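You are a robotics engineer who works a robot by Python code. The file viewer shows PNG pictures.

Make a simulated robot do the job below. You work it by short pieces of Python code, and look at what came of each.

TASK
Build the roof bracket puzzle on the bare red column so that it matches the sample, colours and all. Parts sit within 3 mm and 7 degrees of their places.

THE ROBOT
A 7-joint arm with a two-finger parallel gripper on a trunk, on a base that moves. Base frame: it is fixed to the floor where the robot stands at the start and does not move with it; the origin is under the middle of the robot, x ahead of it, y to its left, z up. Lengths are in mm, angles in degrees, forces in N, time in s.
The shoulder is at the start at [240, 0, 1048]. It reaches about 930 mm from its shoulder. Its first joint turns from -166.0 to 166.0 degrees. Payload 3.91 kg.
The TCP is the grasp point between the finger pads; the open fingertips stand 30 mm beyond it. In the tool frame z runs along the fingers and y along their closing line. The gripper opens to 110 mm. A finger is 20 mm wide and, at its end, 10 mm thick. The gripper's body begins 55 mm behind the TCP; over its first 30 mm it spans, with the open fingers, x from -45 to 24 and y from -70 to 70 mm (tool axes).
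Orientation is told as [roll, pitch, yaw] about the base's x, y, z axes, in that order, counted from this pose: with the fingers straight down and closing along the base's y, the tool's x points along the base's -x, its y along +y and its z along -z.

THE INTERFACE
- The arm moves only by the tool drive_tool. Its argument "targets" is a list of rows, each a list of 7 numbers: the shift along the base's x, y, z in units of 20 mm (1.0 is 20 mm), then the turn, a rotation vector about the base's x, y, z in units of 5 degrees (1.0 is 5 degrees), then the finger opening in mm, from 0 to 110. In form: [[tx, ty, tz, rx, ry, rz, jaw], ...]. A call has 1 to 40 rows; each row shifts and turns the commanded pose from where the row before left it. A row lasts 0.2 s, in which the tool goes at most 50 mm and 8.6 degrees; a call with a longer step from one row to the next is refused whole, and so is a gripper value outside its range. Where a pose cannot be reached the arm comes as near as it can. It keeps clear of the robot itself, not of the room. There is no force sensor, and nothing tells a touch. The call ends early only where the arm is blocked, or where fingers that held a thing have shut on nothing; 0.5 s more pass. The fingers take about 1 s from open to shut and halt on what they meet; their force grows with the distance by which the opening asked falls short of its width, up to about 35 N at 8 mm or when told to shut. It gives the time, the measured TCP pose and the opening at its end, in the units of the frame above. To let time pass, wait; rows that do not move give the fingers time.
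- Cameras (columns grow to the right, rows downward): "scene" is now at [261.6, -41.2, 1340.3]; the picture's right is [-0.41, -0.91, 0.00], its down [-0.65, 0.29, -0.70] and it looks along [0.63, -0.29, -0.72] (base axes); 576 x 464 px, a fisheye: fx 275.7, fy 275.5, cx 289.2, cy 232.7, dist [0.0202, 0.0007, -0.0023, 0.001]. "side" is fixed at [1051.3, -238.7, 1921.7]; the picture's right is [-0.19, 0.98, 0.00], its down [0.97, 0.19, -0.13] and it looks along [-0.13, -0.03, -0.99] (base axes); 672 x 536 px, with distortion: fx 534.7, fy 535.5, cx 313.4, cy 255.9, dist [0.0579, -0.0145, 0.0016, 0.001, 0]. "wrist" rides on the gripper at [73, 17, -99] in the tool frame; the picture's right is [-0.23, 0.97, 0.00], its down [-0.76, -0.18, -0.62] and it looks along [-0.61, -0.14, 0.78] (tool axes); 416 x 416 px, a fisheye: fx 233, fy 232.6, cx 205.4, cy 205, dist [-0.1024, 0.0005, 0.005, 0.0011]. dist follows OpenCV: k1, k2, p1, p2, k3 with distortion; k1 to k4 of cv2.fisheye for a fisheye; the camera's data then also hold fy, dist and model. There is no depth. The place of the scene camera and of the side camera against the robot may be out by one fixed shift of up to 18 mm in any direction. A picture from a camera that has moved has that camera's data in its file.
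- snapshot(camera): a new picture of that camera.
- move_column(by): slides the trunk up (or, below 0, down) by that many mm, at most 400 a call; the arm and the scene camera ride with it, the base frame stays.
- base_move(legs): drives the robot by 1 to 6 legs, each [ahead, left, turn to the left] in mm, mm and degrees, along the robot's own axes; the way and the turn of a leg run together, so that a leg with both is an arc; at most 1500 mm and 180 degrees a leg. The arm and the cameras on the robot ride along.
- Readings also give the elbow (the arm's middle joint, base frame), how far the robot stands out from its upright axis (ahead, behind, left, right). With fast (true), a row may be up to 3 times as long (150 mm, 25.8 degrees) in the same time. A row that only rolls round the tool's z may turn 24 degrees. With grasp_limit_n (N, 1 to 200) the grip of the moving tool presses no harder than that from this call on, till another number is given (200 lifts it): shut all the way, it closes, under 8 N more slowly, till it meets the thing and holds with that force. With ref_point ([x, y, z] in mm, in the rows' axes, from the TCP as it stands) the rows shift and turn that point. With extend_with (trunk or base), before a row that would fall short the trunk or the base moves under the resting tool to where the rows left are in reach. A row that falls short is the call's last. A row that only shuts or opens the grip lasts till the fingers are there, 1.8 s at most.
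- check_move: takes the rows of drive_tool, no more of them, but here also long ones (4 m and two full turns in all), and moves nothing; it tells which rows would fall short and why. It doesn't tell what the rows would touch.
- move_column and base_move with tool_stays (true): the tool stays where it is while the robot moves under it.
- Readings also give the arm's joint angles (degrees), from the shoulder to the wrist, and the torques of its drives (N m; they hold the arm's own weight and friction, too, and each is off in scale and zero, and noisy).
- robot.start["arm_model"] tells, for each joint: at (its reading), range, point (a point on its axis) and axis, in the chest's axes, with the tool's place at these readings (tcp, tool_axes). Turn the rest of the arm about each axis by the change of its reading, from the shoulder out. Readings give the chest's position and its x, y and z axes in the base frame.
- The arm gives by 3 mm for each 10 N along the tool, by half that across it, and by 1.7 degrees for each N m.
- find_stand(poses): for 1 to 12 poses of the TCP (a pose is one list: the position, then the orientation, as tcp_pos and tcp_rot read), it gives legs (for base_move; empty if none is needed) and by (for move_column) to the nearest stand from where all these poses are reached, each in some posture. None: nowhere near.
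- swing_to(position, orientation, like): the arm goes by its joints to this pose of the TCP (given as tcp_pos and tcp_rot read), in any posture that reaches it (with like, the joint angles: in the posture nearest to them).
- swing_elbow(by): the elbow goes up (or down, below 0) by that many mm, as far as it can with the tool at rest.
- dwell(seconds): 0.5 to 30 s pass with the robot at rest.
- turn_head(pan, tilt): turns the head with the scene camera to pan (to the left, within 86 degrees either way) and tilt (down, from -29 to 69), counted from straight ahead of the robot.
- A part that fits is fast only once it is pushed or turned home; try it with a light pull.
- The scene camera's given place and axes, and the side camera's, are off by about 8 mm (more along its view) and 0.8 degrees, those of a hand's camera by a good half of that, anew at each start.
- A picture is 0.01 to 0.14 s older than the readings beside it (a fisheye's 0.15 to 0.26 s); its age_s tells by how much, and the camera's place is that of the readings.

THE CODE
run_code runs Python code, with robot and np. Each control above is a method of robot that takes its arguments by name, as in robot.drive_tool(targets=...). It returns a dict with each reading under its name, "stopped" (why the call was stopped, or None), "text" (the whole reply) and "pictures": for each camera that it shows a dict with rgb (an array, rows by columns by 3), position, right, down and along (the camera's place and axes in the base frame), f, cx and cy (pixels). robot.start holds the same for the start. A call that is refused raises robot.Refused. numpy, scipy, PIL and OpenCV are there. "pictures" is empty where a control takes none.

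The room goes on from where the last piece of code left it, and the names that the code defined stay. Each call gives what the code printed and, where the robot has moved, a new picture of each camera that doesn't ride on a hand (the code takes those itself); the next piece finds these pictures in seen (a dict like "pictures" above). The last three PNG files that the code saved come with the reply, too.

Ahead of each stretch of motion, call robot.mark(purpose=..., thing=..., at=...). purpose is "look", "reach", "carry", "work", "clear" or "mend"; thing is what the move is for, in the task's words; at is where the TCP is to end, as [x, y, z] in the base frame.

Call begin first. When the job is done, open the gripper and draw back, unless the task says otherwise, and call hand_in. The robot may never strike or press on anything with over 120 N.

Request:
begin()

```text
The code runs in /workdir/runs/start0.
clock: 0.0
tcp_pos: [607.9, 193.4, 986.5]
tcp_rot: [-0.1, 0.0, -0.1]
grip_width: 110.1
joint angles: [-86.1, 96.2, 71.4, 116.1, 75.9, 103.7, 147.2]
joint torques: [0.34, 15.14, -8.89, -1.42, -0.01, -0.02, 0.09]
elbow: [299.2, 355.4, 1099.0]
trunk travel left (down, up): [-563.0, 120.0]
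robot x, y, heading: [1.3, 0.4, -0.1]
stands out: [659.0, 340.0, 422.0, 340.0]
chest position: [140.1, 0.4, 1048.5]
chest axes: [[1.0, 0.0, 0.0], [0.0, 1.0, 0.0], [0.0, 0.0, 1.0]]
head pan, tilt: [-24.3, 45.9]
at 0 s; pictures: scene, side
```

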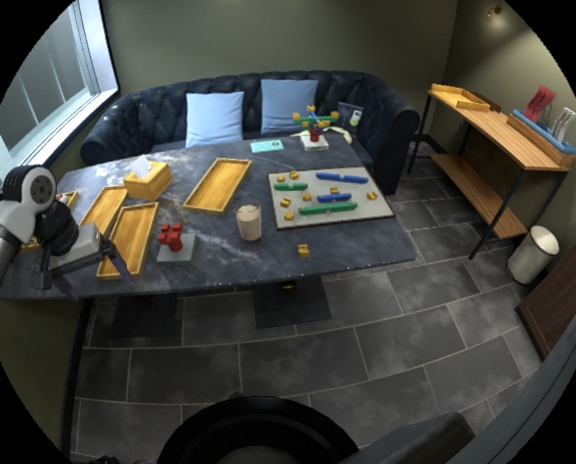

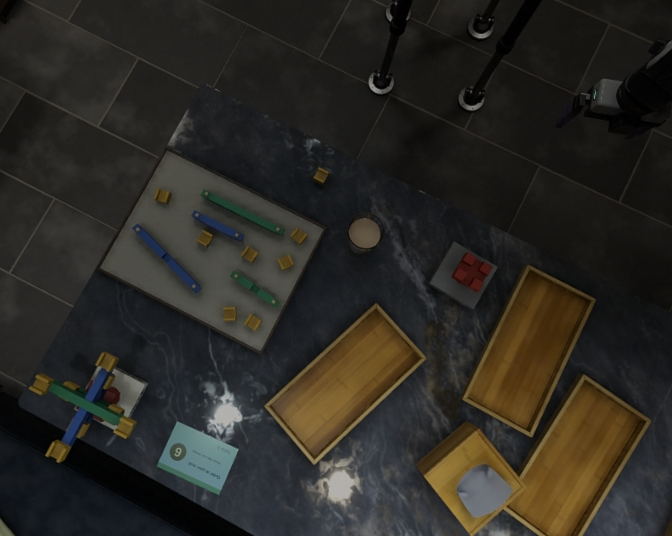

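```python
import cv2, json
from PIL import Image
print(robot.start.keys())
print(robot.start['arm_model'])
for k,p in robot.start['pictures'].items():
    print(k,{a:(b if a!='rgb' else b.shape) for a,b in p.items()})
def crop(p,x0,y0,x1,y1,s,name,gain=1.0):
    im=p['rgb'][y0:y1,x0:x1].astype(np.float32)
    im=cv2.resize(im,None,fx=s,fy=s,interpolation=cv2.INTER_CUBIC)
    im=np.clip(im*gain,0,255).astype(np.uint8)
    Image.fromarray(im).save(name)
P0=robot.start['pictures']
crop(P0['scene'],270,90,380,165,9,'a.png')
crop(P0['side'],20,335,170,475,6,'b.png',1.8)
crop(P0['side'],90,140,340,360,4,'c.png',1.8)
```

```text
dict_keys(['stopped', 'text', 'clock', 'tcp_pos', 'tcp_rot', 'grip_width', 'joint angles', 'joint torques', 'elbow', 'trunk travel left (down, up)', 'robot x, y, heading', 'stands out', 'chest position', 'chest axes', 'head pan, tilt', 'pictures', 'arm_model'])
{'at': [-86.09, 96.21, 71.44, 116.14, 75.91, 103.68, 147.25], 'range': [[-164.0, 164.0], [-66.0, 124.0], [-147.0, 147.0], [2.0, 147.0], [-164.0, 164.0], [-115.0, 115.0], [-172.0, 172.0]], 'point': [[100.0, 0.0, 100.0], [100.0, 0.0, 0.0], [107.3, 107.1, 11.7], [157.7, 353.6, 50.1], [268.6, 322.9, 85.7], [468.6, 194.1, 143.6], [468.6, 194.1, 73.6]], 'axis': [[0.0, 0.0, -1.0], [0.9977, -0.0681, 0.0], [0.0677, 0.9918, 0.1082], [0.3246, 0.0806, -0.9424], [0.8171, -0.5258, 0.2364], [0.5412, 0.8409, 0.0], [-0.0001, 0.0, -1.0]], 'slides': [False, False, False, False, False, False, False], 'tcp': [468.6, 194.1, -61.4], 'tool_axes': [[-1.0, 0.0002, 0.0001], [0.0002, 1.0, 0.0], [-0.0001, 0.0, -1.0]]}
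scene {'position': array([ 261.6,  -41.2, 1340.3]), 'right': array([-0.411 , -0.9117,  0.    ]), 'down': array([-0.6544,  0.295 , -0.6962]), 'along': array([ 0.6347, -0.2861, -0.7178]), 'f': 275.7, 'cx': 289.2, 'cy': 232.7, 'fy': 275.5, 'dist': array([ 0.0202,  0.0007, -0.0023,  0.001 ]), 'model': 'fisheye', 'age_s': 0.177, 'rgb': (464, 576, 3)}
wrist {'position': array([ 533.5,  210.7, 1084. ]), 'right': array([2.264e-01, 9.740e-01, 4.000e-04]), 'down': array([ 0.7611, -0.1772,  0.6239]), 'along': array([ 0.6077, -0.141 , -0.7815]), 'f': 233.0, 'cx': 205.4, 'cy': 205.0, 'fy': 232.6, 'dist': array([-0.1024,  0.0005,  0.005 ,  0.0011]), 'model': 'fisheye', 'age_s': 0.225, 'rgb': (416, 416, 3)}
side {'position': array([1051.3, -238.7, 1921.7]), 'right': array([-0.1921,  0.9814,  0.    ]), 'down': array([ 0.9727,  0.1904, -0.133 ]), 'along': array([-0.1305, -0.0256, -0.9911]), 'f': 534.7, 'cx': 313.4, 'cy': 255.9, 'fy': 535.5, 'dist': array([ 0.0579, -0.0145,  0.0016,  0.001 ,  0.    ]), 'model': 'radial', 'age_s': 0.105, 'rgb': (536, 672, 3)}
at 0 s; pictures: a.png, b.png, c.png
```

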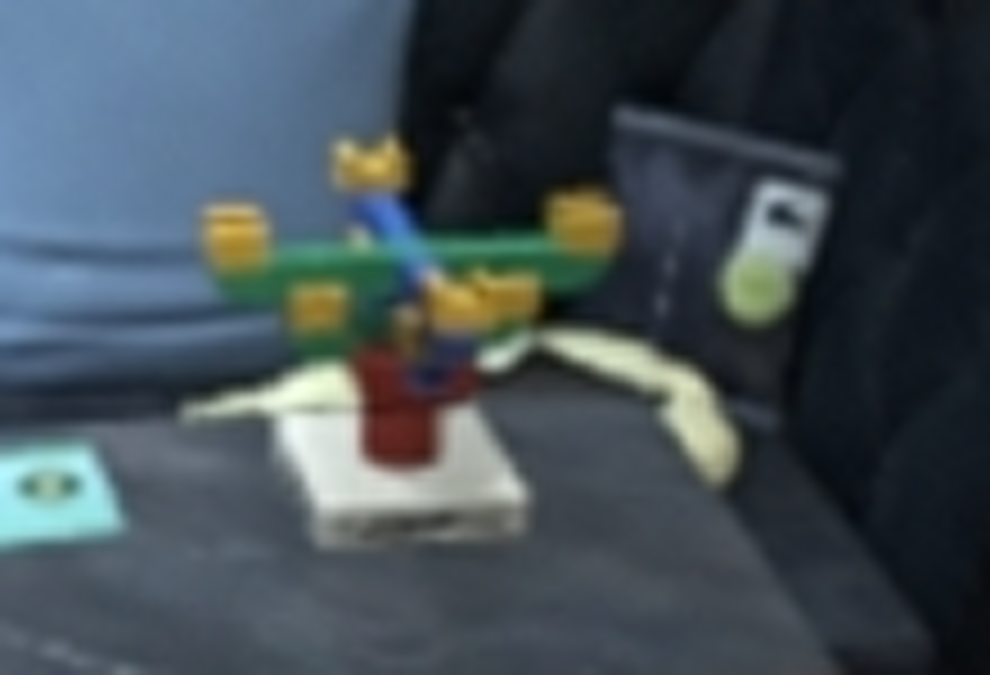

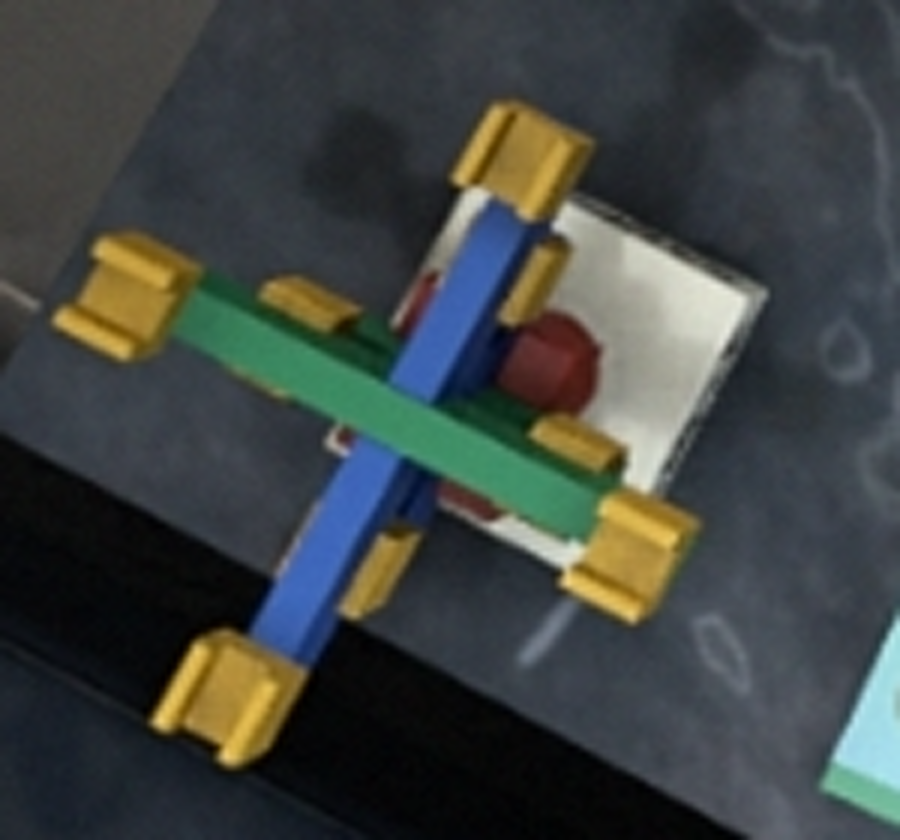

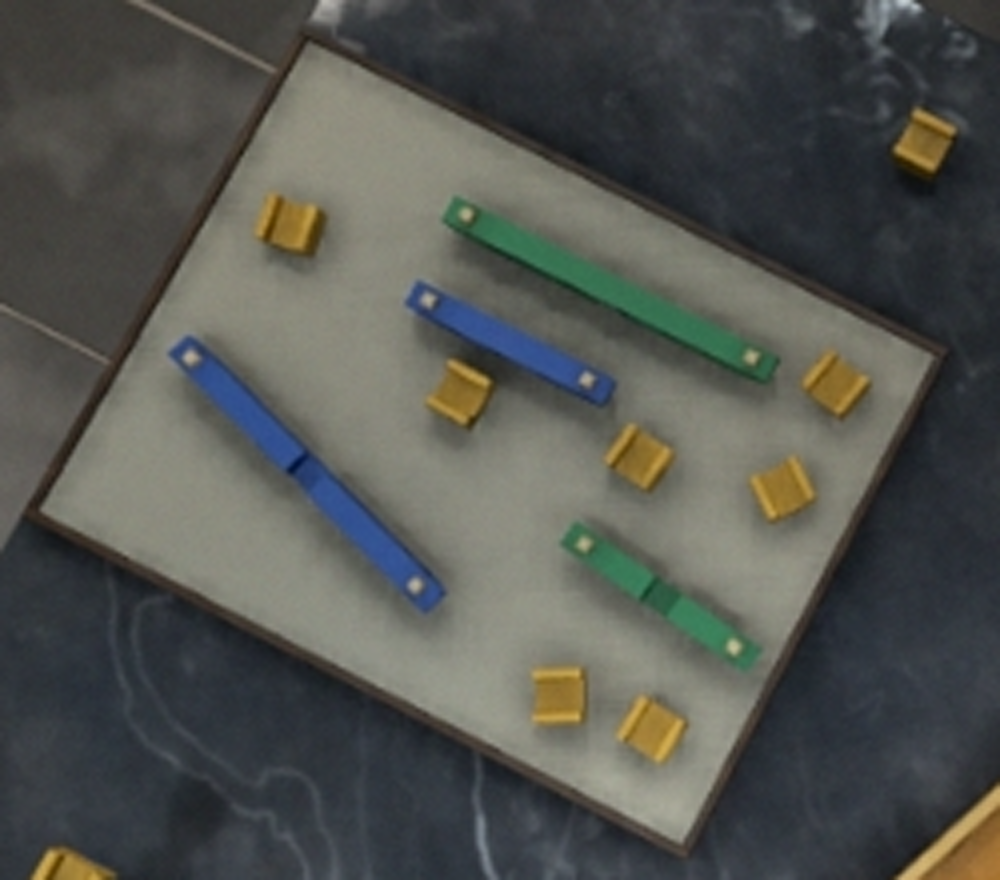

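```python
crop(P0['scene'],140,205,220,275,12,'a.png',1.2)
crop(P0['side'],420,230,510,320,10,'b.png',2.2)
crop(P0['wrist'],0,0,416,416,2.4,'c.png',1.2)
```

```text
at 0 s; pictures: a.png, b.png, c.png
```

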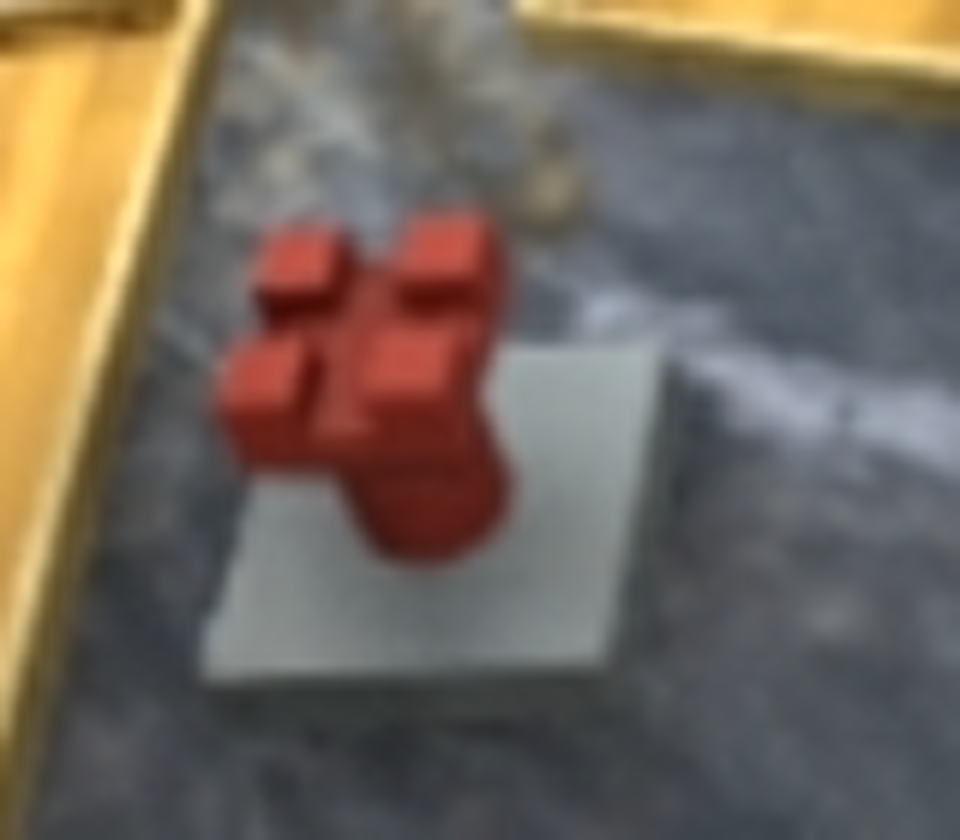

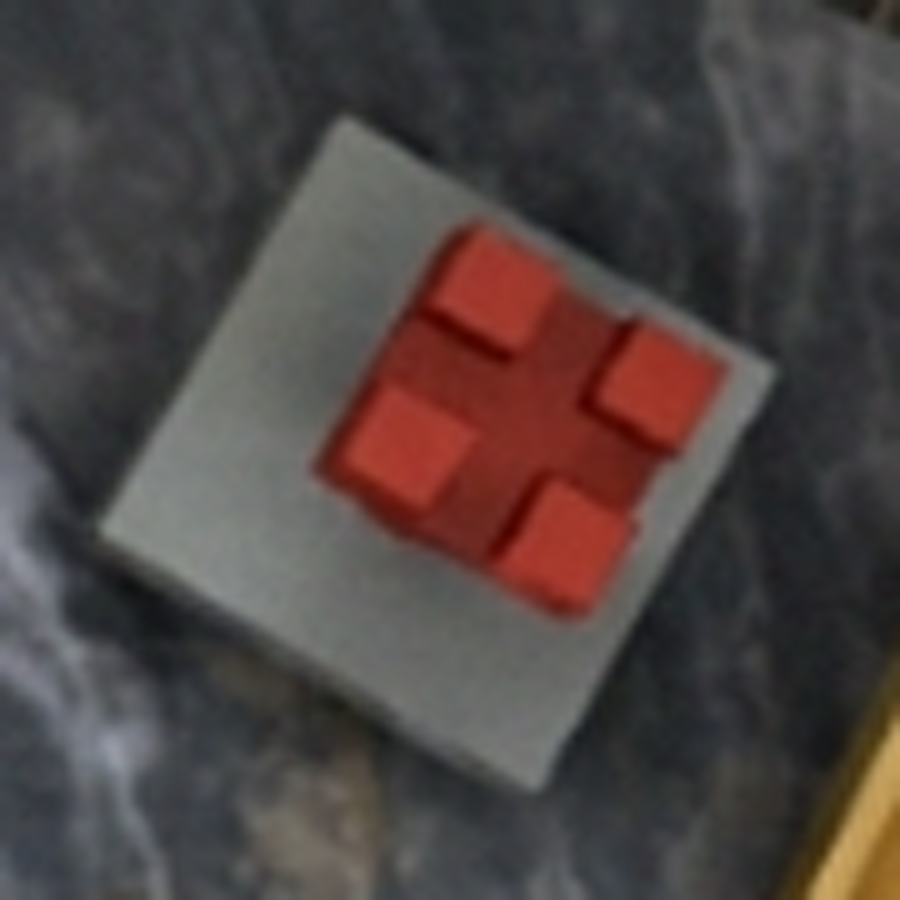

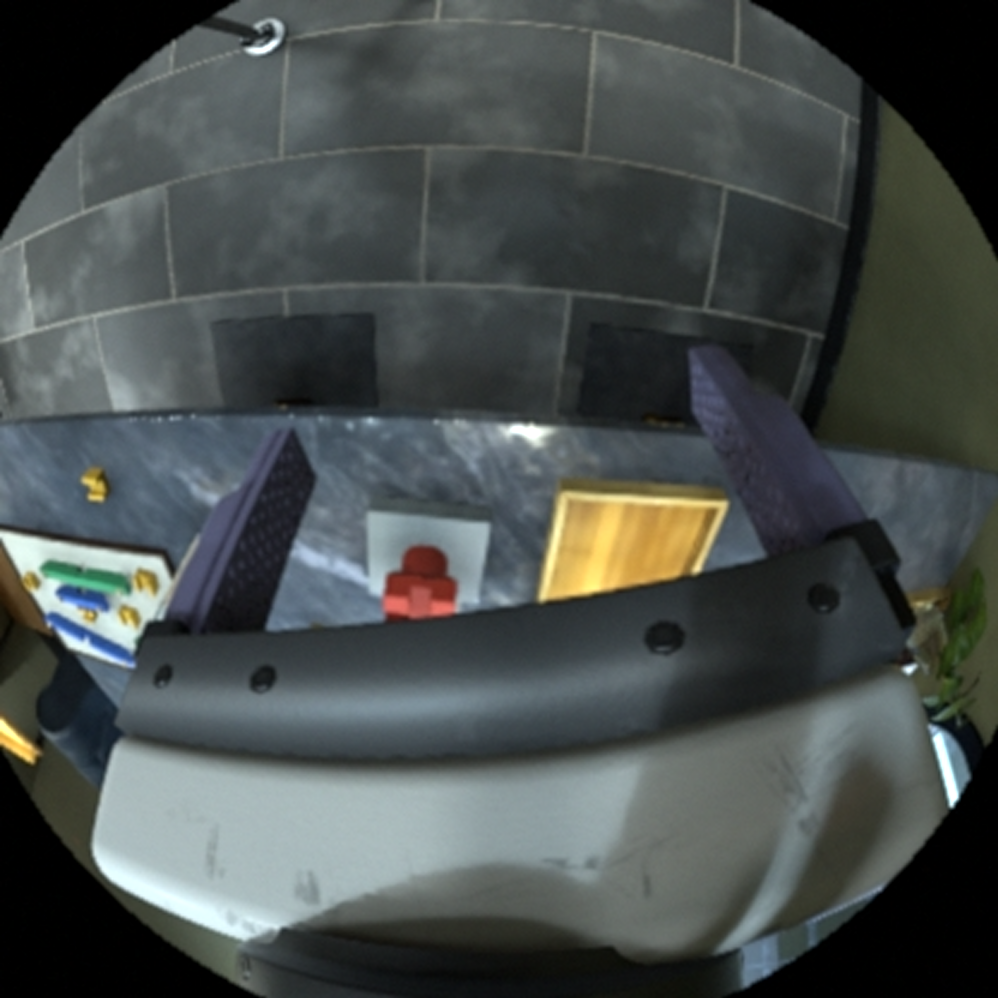

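```python
crop(P0['scene'],230,155,400,265,7,'a.png',1.1)
crop(P0['scene'],0,0,576,464,2,'b.png',1.3)
crop(P0['side'],0,0,672,536,1.8,'c.png',2)
```

```text
at 0 s; pictures: a.png, b.png, c.png
```

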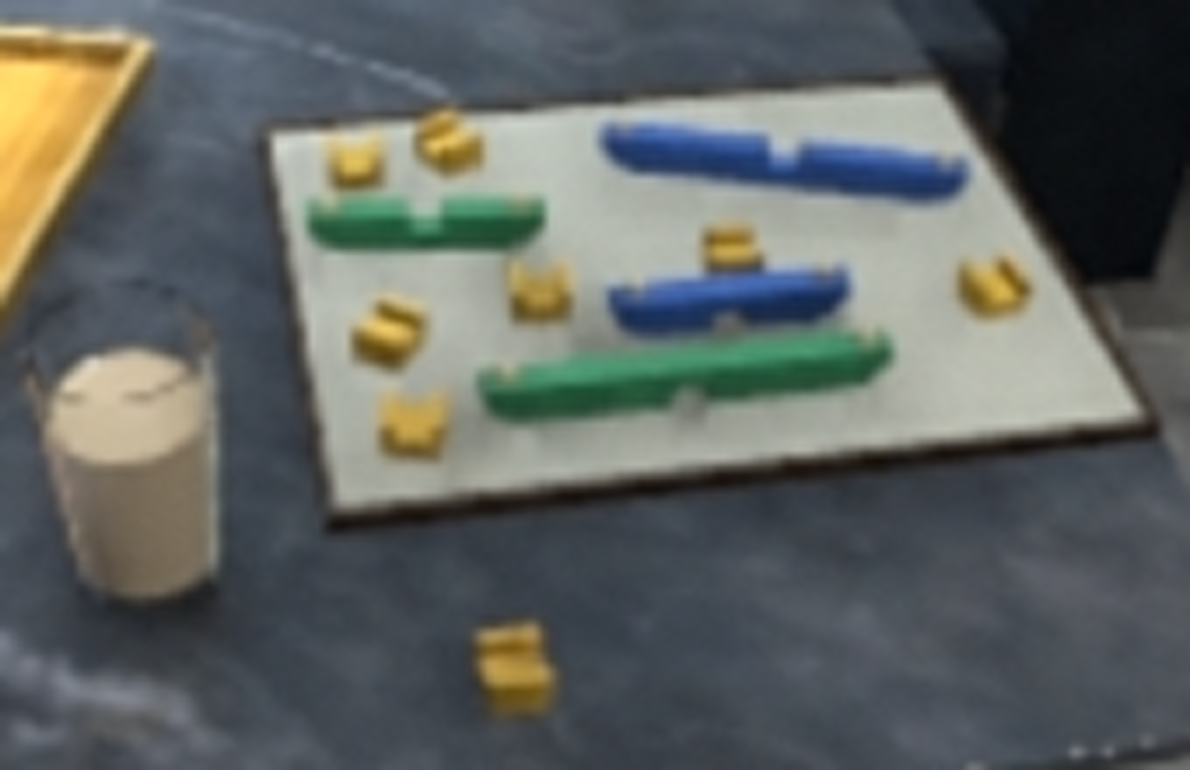

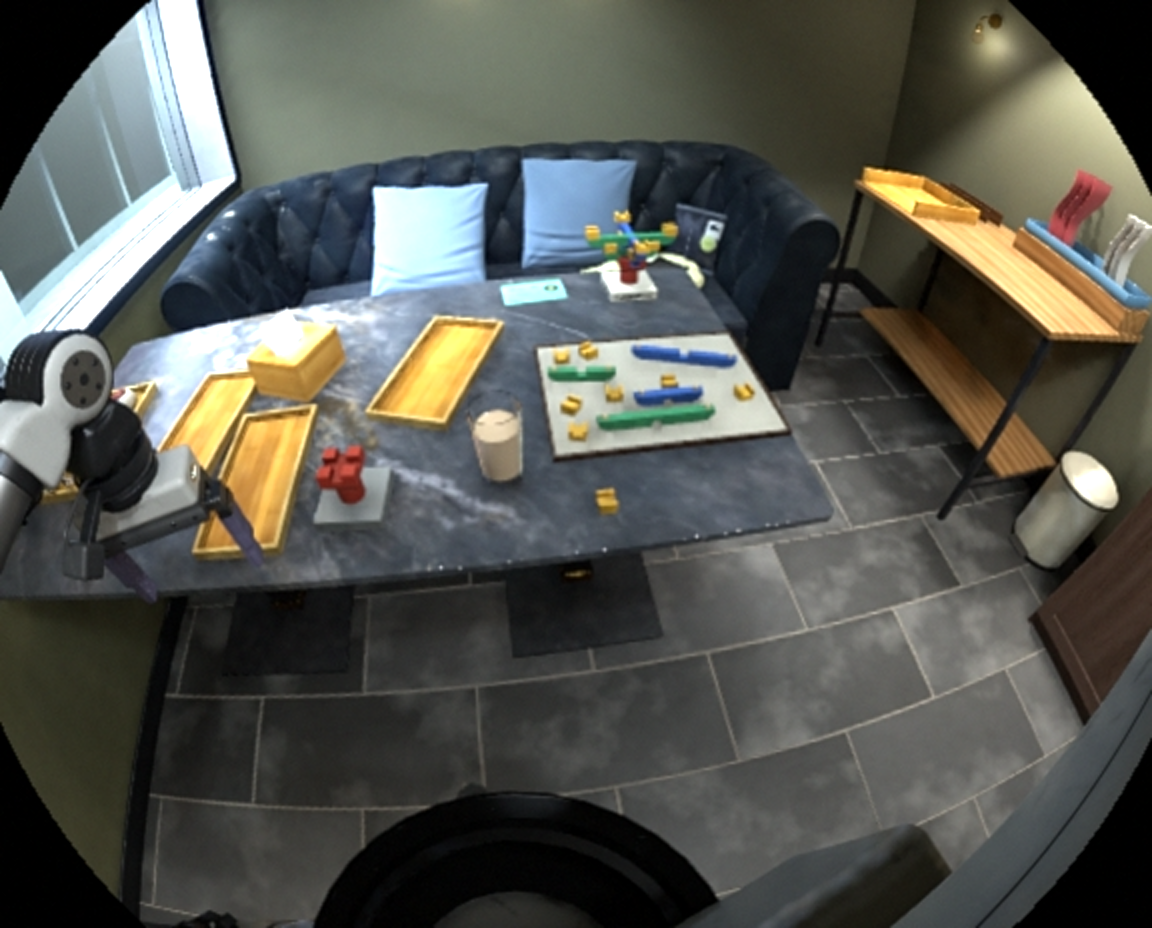

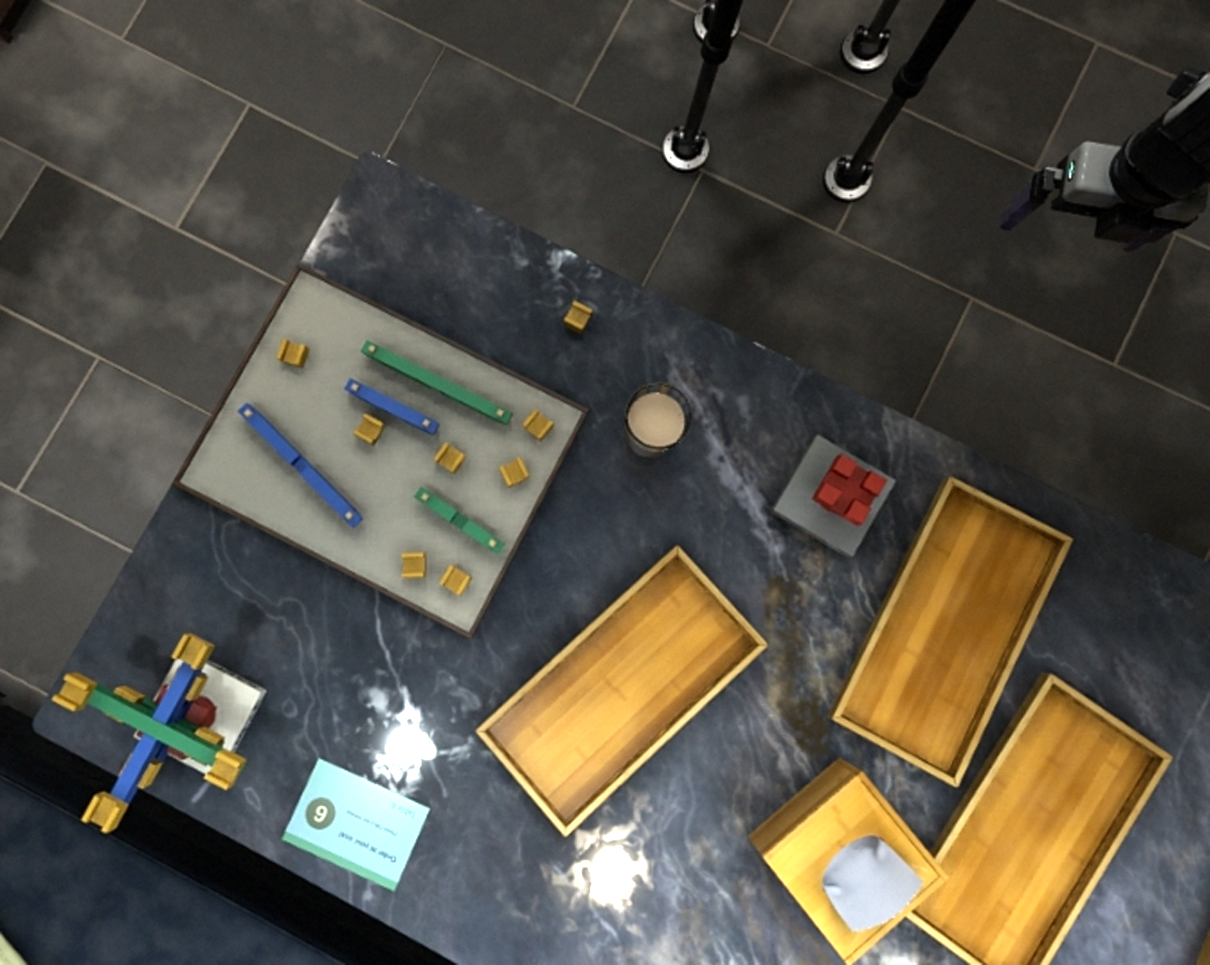

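```python
from scipy.spatial.transform import Rotation as Rot
from scipy.optimize import least_squares
np.set_printoptions(precision=2,suppress=True,linewidth=160)
def camR(p):
    R=np.array([p['right'],p['down'],p['along']],float).T
    u,s,vt=np.linalg.svd(R); return u@vt
def Kof(p): return np.array([[p['f'],0,p['cx']],[0,p['fy'],p['cy']],[0,0,1.]])
def proj_c(p,Xc):
    Xc=np.atleast_2d(Xc); d=p['dist']
    if p['model']=='fisheye':
        r=np.hypot(Xc[:,0],Xc[:,1]); th=np.arctan2(r,Xc[:,2]); t2=th*th
        td=th*(1+d[0]*t2+d[1]*t2**2+d[2]*t2**3+d[3]*t2**4)
        s=td/np.maximum(r,1e-9); x=Xc[:,0]*s; y=Xc[:,1]*s
    else:
        a=Xc[:,0]/Xc[:,2]; b=Xc[:,1]/Xc[:,2]; r2=a*a+b*b
        k=1+d[0]*r2+d[1]*r2**2+d[4]*r2**3
        x=a*k+2*d[2]*a*b+d[3]*(r2+2*a*a); y=b*k+d[2]*(r2+2*b*b)+2*d[3]*a*b
    return np.c_[p['f']*x+p['cx'],p['fy']*y+p['cy']]
def proj(p,X):
    return proj_c(p,(np.atleast_2d(X)-p['position'])@camR(p))
def ray(p,uv):
    uv=np.array(uv,float).reshape(-1,1,2)
    if p['model']=='fisheye': n=cv2.fisheye.undistortPoints(uv,Kof(p),np.array(p['dist'],float))
    else: n=cv2.undistortPoints(uv,Kof(p),np.array(p['dist'],float))
    n=n.reshape(-1,2); d=np.c_[n,np.ones(len(n))]@camR(p).T
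    return d/np.linalg.norm(d,axis=1)[:,None]
def onz(p,uv,z):
    d=ray(p,uv); o=p['position']; return o+d*((z-o[2])/d[:,2])[:,None]
def tri(obs):
    A=np.zeros((3,3)); b=np.zeros(3)
    for p,uv in obs:
        d=ray(p,uv)[0]; M=np.eye(3)-np.outer(d,d); A+=M; b+=M@p['position']
    X=np.linalg.solve(A,b)
    return X,[np.linalg.norm(np.cross(X-p['position'],ray(p,uv)[0])) for p,uv in obs]
def unc(x,y,x0,y0,s): return np.array([(x+.5)/s-.5+x0,(y+.5)/s-.5+y0])
sc,sd,wr=P0['scene'],P0['side'],P0['wrist']
pairs={
'tray_nl':(unc(328,525,230,155,7),unc(947,352,90,140,4)),
'tray_nr':(unc(1160,428,230,155,7),unc(305,32,90,140,4)),
'tray_fr':(unc(942,76,230,155,7),unc(26,515,90,140,4)),
'tray_fl':(unc(261,125,230,155,7),unc(686,857,90,140,4)),
'pl_nl':(unc(200,678,140,205,12),unc(777,370,420,230,10)),
'pl_nr':(unc(606,662,140,205,12),unc(342,114,420,230,10)),
'pl_fr':(unc(664,343,140,205,12),unc(100,530,420,230,10)),
'ear_nl':(unc(264,372,140,205,12),unc(660,380,420,230,10)),
'ear_nr':(unc(412,362,140,205,12),unc(495,285,420,230,10)),
'ear_fl':(unc(302,258,140,205,12),unc(572,540,420,230,10)),
'ear_fr':(unc(446,248,140,205,12),unc(408,445,420,230,10)),
'blk':(unc(511,655,230,155,7),unc(925,140,90,140,4)),
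'pegGl':(unc(507,373,230,155,7),unc(752,356,90,140,4)),
'pegGr':(unc(868,337,230,155,7),unc(466,214,90,140,4)),
'pegBl':(unc(622,130,230,155,7),unc(416,585,90,140,4)),
'pegBr':(unc(947,162,230,155,7),unc(191,357,90,140,4)),
's_l':(unc(236,222,270,90,9),unc(625,555,20,335,6)),
's_r':(unc(583,205,270,90,9),unc(115,295,20,335,6)),
's_f':(unc(370,158,270,90,9),unc(218,700,20,335,6)),
's_n':(unc(460,285,270,90,9),unc(515,158,20,335,6)),
's_pl':(unc(318,510,270,90,9),unc(765,292,20,335,6)),
'tab_nr':(unc(832,512,0,0,2),unc(368,150,0,0,1.8)),
'milk':(unc(130,405,230,155,7),unc(657,419,0,0,1.8)),
}
for k,(a,b) in pairs.items():
    X,e=tri([(sc,a),(sd,b)]); print(k,X,np.array(e))
```

```text
tray_nl [ 826.27 -252.66  733.95] [0.32 0.32]
tray_nr [ 717.35 -645.21  739.76] [2.24 2.24]
tray_fr [1016.43 -728.84  744.76] [3.51 3.51]
tray_fl [1128.11 -337.55  741.06] [1.88 1.88]
pl_nl [842.04 128.41 746.7 ] [2.87 2.87]
pl_nr [804.14  26.68 748.23] [2.59 2.59]
pl_fr [905.3   -8.67 747.01] [1.03 1.03]
ear_nl [861.32  83.58 817.81] [2.28 2.28]
ear_nr [848.31  47.52 818.19] [2.2 2.2]
ear_fl [897.42  70.73 817.61] [2.54 2.54]
ear_fr [884.47  34.88 817.71] [2.59 2.59]
blk [ 712.67 -287.1   749.34] [0.88 0.88]
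pegGl [ 855.27 -355.74  763.84] [1.78 1.78]
pegGr [ 808.55 -525.86  765.14] [2.73 2.73]
pegBl [1014.2  -506.74  761.51] [4.34 4.34]
pegBr [ 916.23 -654.04  765.23] [3.81 3.81]
s_l [1295.21 -542.86  892.89] [4.23 4.23]
s_r [1248.49 -711.4   897.07] [5.66 5.66]
s_f [1358.94 -651.51  890.84] [5.82 5.82]
s_n [1186.73 -605.33  892.28] [4.78 4.78]
s_pl [1231.7  -557.91  760.06] [3.05 3.05]
tab_nr [ 549.35 -593.06  736.85] [3.12 3.12]
milk [ 838.1  -172.53  825.05] [1.02 1.02]
at 0 s; pictures: none, as the robot has not moved
```

```python
def S4(x,y,z): return onz(sd,unc(x,y,90,140,4),z)[0]
blk0={'A':(287,222),'B':(458,391),'C':(639,456),'D':(836,382),'E':(783,488),'F':(558,695),'G':(652,728),'H':(925,140)}
for k,v in blk0.items(): print(k,S4(*v,757))
for k,(a,b) in {'gs':((584,544),(735,646)),'bs':((428,300),(588,379)),'bl':((191,357),(416,585)),'gl':((466,214),(752,356))}.items():
    A,B=S4(*a,764),S4(*b,764); print(k,(A+B)/2,np.linalg.norm(A-B),np.degrees(np.arctan2(*(B-A)[[1,0]])))
print('feet',onz(sd,[(380,82),(470,98),(398,12),(481,28)],10))
print('edge',onz(sd,[unc(368,150,0,0,1.8),unc(760,345,0,0,1.8),unc(1200,560,0,0,1.8)],733))
print('edge sc',onz(sc,[unc(832,512,0,0,2),unc(440,568,0,0,2),unc(200,588,0,0,2)],733))
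print('table foot',onz(sc,[unc(512,657,0,0,2),unc(660,638,0,0,2),unc(348,670,0,0,2),unc(224,674,0,0,2)],10))
print('glass rim',tri([(sc,unc(112,340,230,155,7)),(sd,unc(657,415,0,0,1.8))]))
AM=robot.start['arm_model']
def fk(q):
    R=np.eye(3); t=np.zeros(3); pts=[]
    for i in range(7):
        Ri=Rot.from_rotvec(np.array(AM['axis'][i])/np.linalg.norm(AM['axis'][i])*np.radians(q[i]-AM['at'][i])).as_matrix()
        pi=np.array(AM['point'][i]); pts.append(R@pi+t)
        t=R@(pi-Ri@pi)+t; R=R@Ri
    return R@np.array(AM['tcp'])+t, R@np.array(AM['tool_axes']).T, np.array(pts)
for q4 in (2,20,40,60,80,100,120,135,147):
    q=list(AM['at']); q[3]=q4; _,_,pt=fk(q); print(q4,np.linalg.norm(pt[5]-pt[1]))
print(robot.find_stand(poses=[[873,59,850,0,0,70],[873,59,900,0,0,160],[712,-287,768,0,0,160],[1060,-390,772,0,0,70],[965,-580,775,0,0,56],[800,-630,772,0,0,70]]))
```

```text
A [ 829.15 -626.54  757.  ]
B [ 903.76 -513.05  757.  ]
C [ 920.   -407.83  757.  ]
D [ 858.82 -309.67  757.  ]
E [ 922.16 -326.68  757.  ]
F [1055.74 -423.57  757.  ]
G [1063.34 -370.07  757.  ]
H [ 714.56 -287.6   757.  ]
gs [ 992.77 -380.26  764.  ] 99.2720407415974 67.29019216966441
bs [ 871.39 -490.85  764.  ] 99.03990400224463 74.67198937958838
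bl [ 963.4  -584.19  764.  ] 177.5770237740826 56.34569277598815
gl [ 830.81 -443.04  764.  ] 177.78019422955754 74.44158386313443
feet [[ 106.78 -169.49   10.  ]
 [ 106.27  169.68   10.  ]
 [-178.3  -152.62   10.  ]
 [-172.1   165.1    10.  ]]
edge [[ 545.56 -596.96  733.  ]
 [ 702.45  -55.61  733.  ]
 [ 865.    502.19  733.  ]]
edge sc [[ 552.1  -592.98  733.  ]
 [ 701.52  -36.05  733.  ]
 [ 799.37  325.44  733.  ]]
table foot [[ 878.37 -128.6    10.  ]
 [ 768.39 -505.93   10.  ]
 [ 998.98  302.12   10.  ]
 [1101.85  682.7    10.  ]]
glass rim (array([ 840.67, -172.45,  857.84]), [np.float64(1.9581567251802556), np.float64(1.958156725180291)])
2 721.1614033765833
20 721.3415539157653
40 700.724580951455
60 658.816446326711
80 596.89050753643
100 516.8283529583713
120 421.06263078293796
135 340.6677741111214
147 272.0854888192725
{'stopped': None, 'text': 'legs: [[300.0, -150.0, 0.0]]\nby: 100.0', 'legs': [[300.0, -150.0, 0.0]], 'by': 100.0, 'pictures': {}}
at 0 s; pictures: scene, side
```

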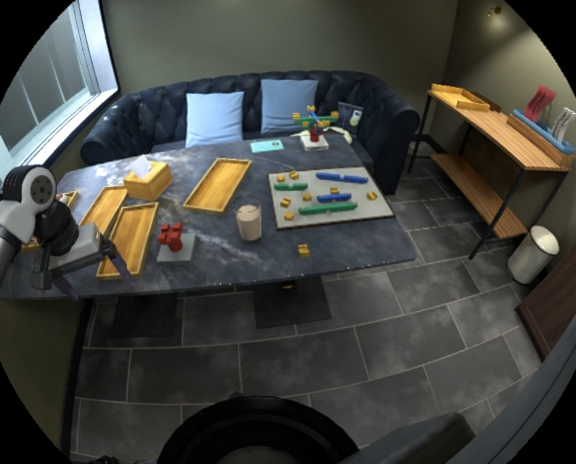

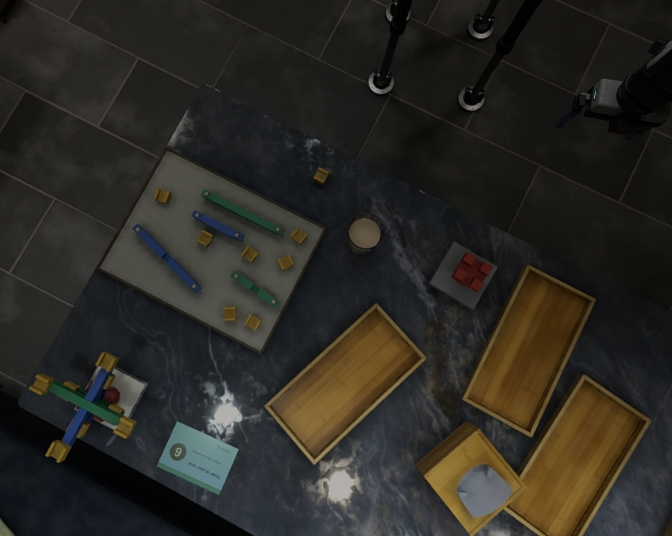

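```python
LOG=[]
def rd(r):
    print(r['stopped'],'tcp',r['tcp_pos'],r['tcp_rot'],'w',r['grip_width'],'q',r['joint angles'],'elbow',r['elbow'],'base',r['robot x, y, heading'],'chest',r['chest position'],'tau',r['joint torques'],'t',r['clock'])
def snap(tag):
    e={'tag':tag}
    for c in ('wrist','scene','side'):
        r=robot.snapshot(camera=c); e[c]=r['pictures'][c]; e['r_'+c]={k:v for k,v in r.items() if k!='pictures'}
    e['last']={k:v for k,v in LAST.items() if k!='pictures'}
    LOG.append(e); print('snap',len(LOG)-1,tag); return e
LOG.append({'tag':'start','wrist':wr,'scene':sc,'side':sd,'last':robot.start})
robot.mark(purpose='reach',thing='short green arm of the puzzle',at=[813,23,986])
LAST=robot.base_move(legs=[[205,-170,0]]); rd(LAST)
e=snap('stand')
print(e['r_wrist']); print({k:v for k,v in e['wrist'].items() if k!='rgb'})
crop(e['wrist'],0,0,416,416,2.4,'a.png',1.1)
crop(e['scene'],0,0,576,464,2,'b.png',1.2)
```

```text
None tcp [818.9, 19.8, 986.5] [0.1, 0.0, -0.5] w 110.1 q [-86.1, 96.2, 71.4, 116.1, 75.9, 103.7, 147.2] elbow [507.3, 182.5, 1099.0] base [208.1, -171.1, -0.4] chest [350.0, -170.5, 1048.1] tau [0.39, 14.89, -8.78, -1.38, -0.02, -0.01, 0.06] t 2.2
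snap 1 stand
{'stopped': None, 'text': 'taken', 'taken': ''}
{'position': array([ 745.3,   38. , 1083.8]), 'right': array([0.23, 0.97, 0.  ]), 'down': array([ 0.76, -0.18,  0.62]), 'along': array([ 0.6 , -0.15, -0.78]), 'f': 233.0, 'cx': 205.4, 'cy': 205.0, 'fy': 232.6, 'dist': array([-0.1 ,  0.  ,  0.01,  0.  ]), 'model': 'fisheye', 'age_s': 0.208}
at 2 s; pictures: scene, side, a.png, b.png
```

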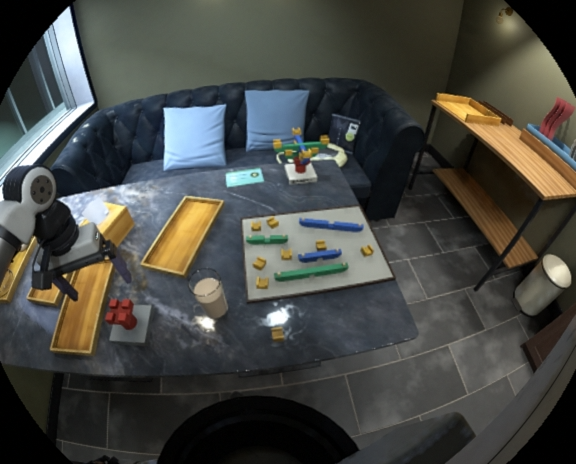

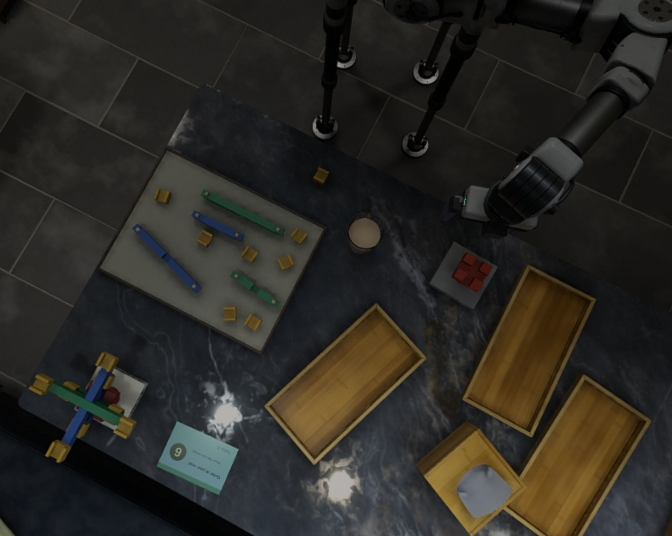

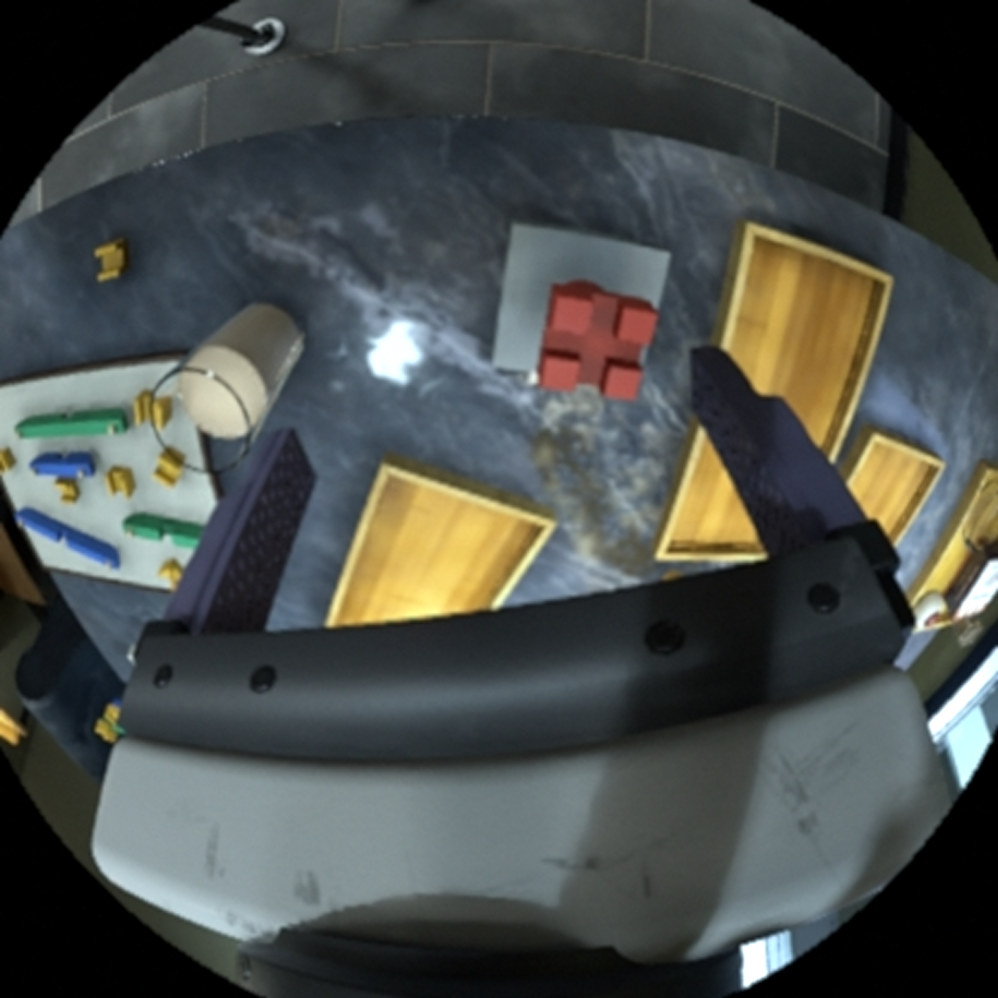

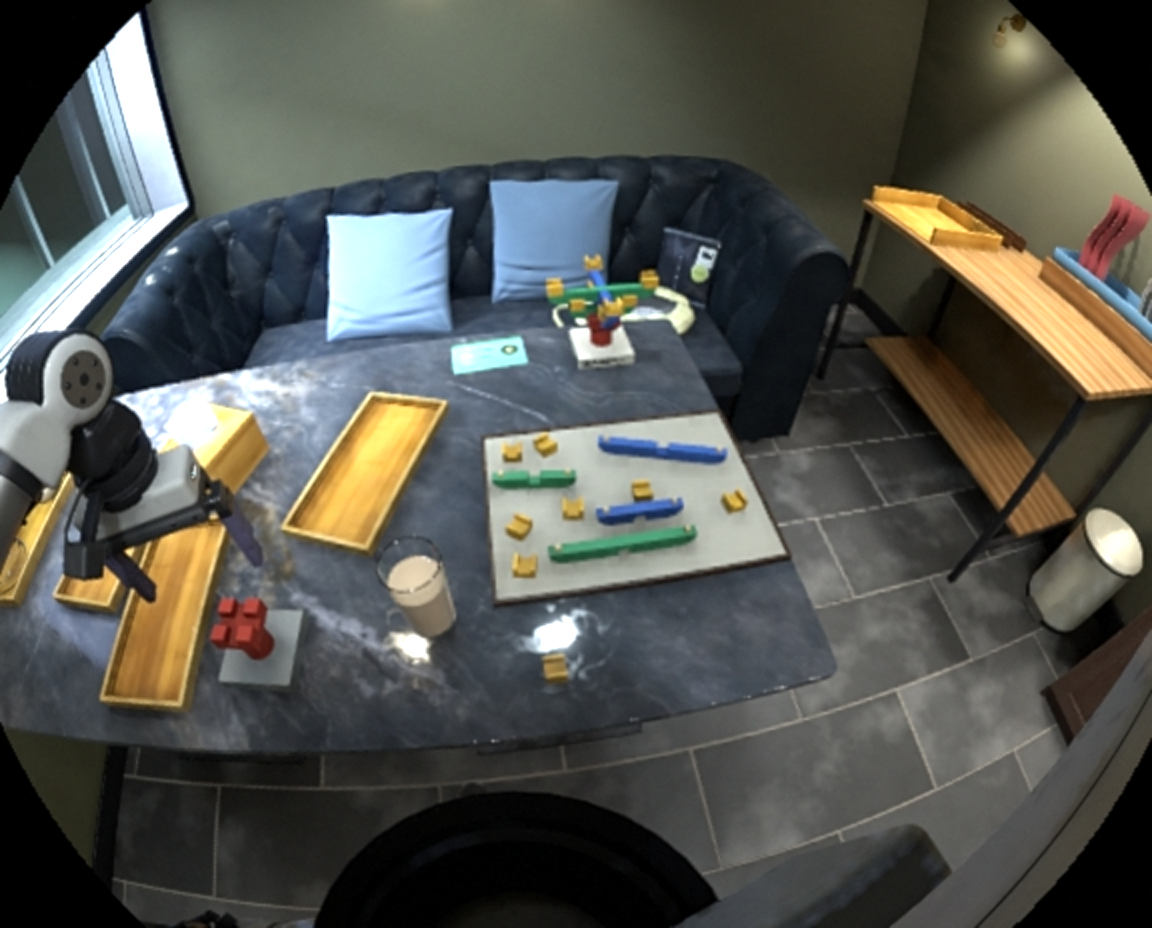

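```python
np.set_printoptions(precision=4,suppress=True,linewidth=160)
e=LOG[1]
print({k:v for k,v in e['wrist'].items() if k!='rgb'})
print({k:v for k,v in e['scene'].items() if k!='rgb'})
p2=robot.snapshot(camera='wrist')['pictures']['wrist']
print(p2['position'],p2['right'],np.abs(p2['rgb'].astype(int)-e['wrist']['rgb']).mean())
p2=robot.snapshot(camera='side')['pictures']['side']
print(np.abs(p2['rgb'].astype(int)-e['side']['rgb']).mean())
crop(e['scene'],262,118,342,190,12,'a.png',1.2)
crop(e['scene'],235,200,400,310,7,'b.png',1.1)
crop(e['wrist'],195,85,295,175,10,'c.png',1.1)
import os; print(os.cpu_count())
```

```text
{'position': array([ 745.3,   38. , 1083.8]), 'right': array([0.2345, 0.9721, 0.    ]), 'down': array([ 0.7612, -0.1836,  0.622 ]), 'along': array([ 0.6047, -0.1459, -0.783 ]), 'f': 233.0, 'cx': 205.4, 'cy': 205.0, 'fy': 232.6, 'dist': array([-0.1024,  0.0005,  0.005 ,  0.0011]), 'model': 'fisheye', 'age_s': 0.208}
{'position': array([ 471.4, -212.7, 1340.2]), 'right': array([-0.4179, -0.9085,  0.    ]), 'down': array([-0.6523,  0.3001, -0.6961]), 'along': array([ 0.6324, -0.2909, -0.718 ]), 'f': 275.7, 'cx': 289.2, 'cy': 232.7, 'fy': 275.5, 'dist': array([ 0.0202,  0.0007, -0.0023,  0.001 ]), 'model': 'fisheye', 'age_s': 0.16}
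[ 745.3   38.  1083.8] [0.2345 0.9721 0.    ] 2.80883451984714
0.8000881011608624
2
at 2 s; pictures: a.png, b.png, c.png
```

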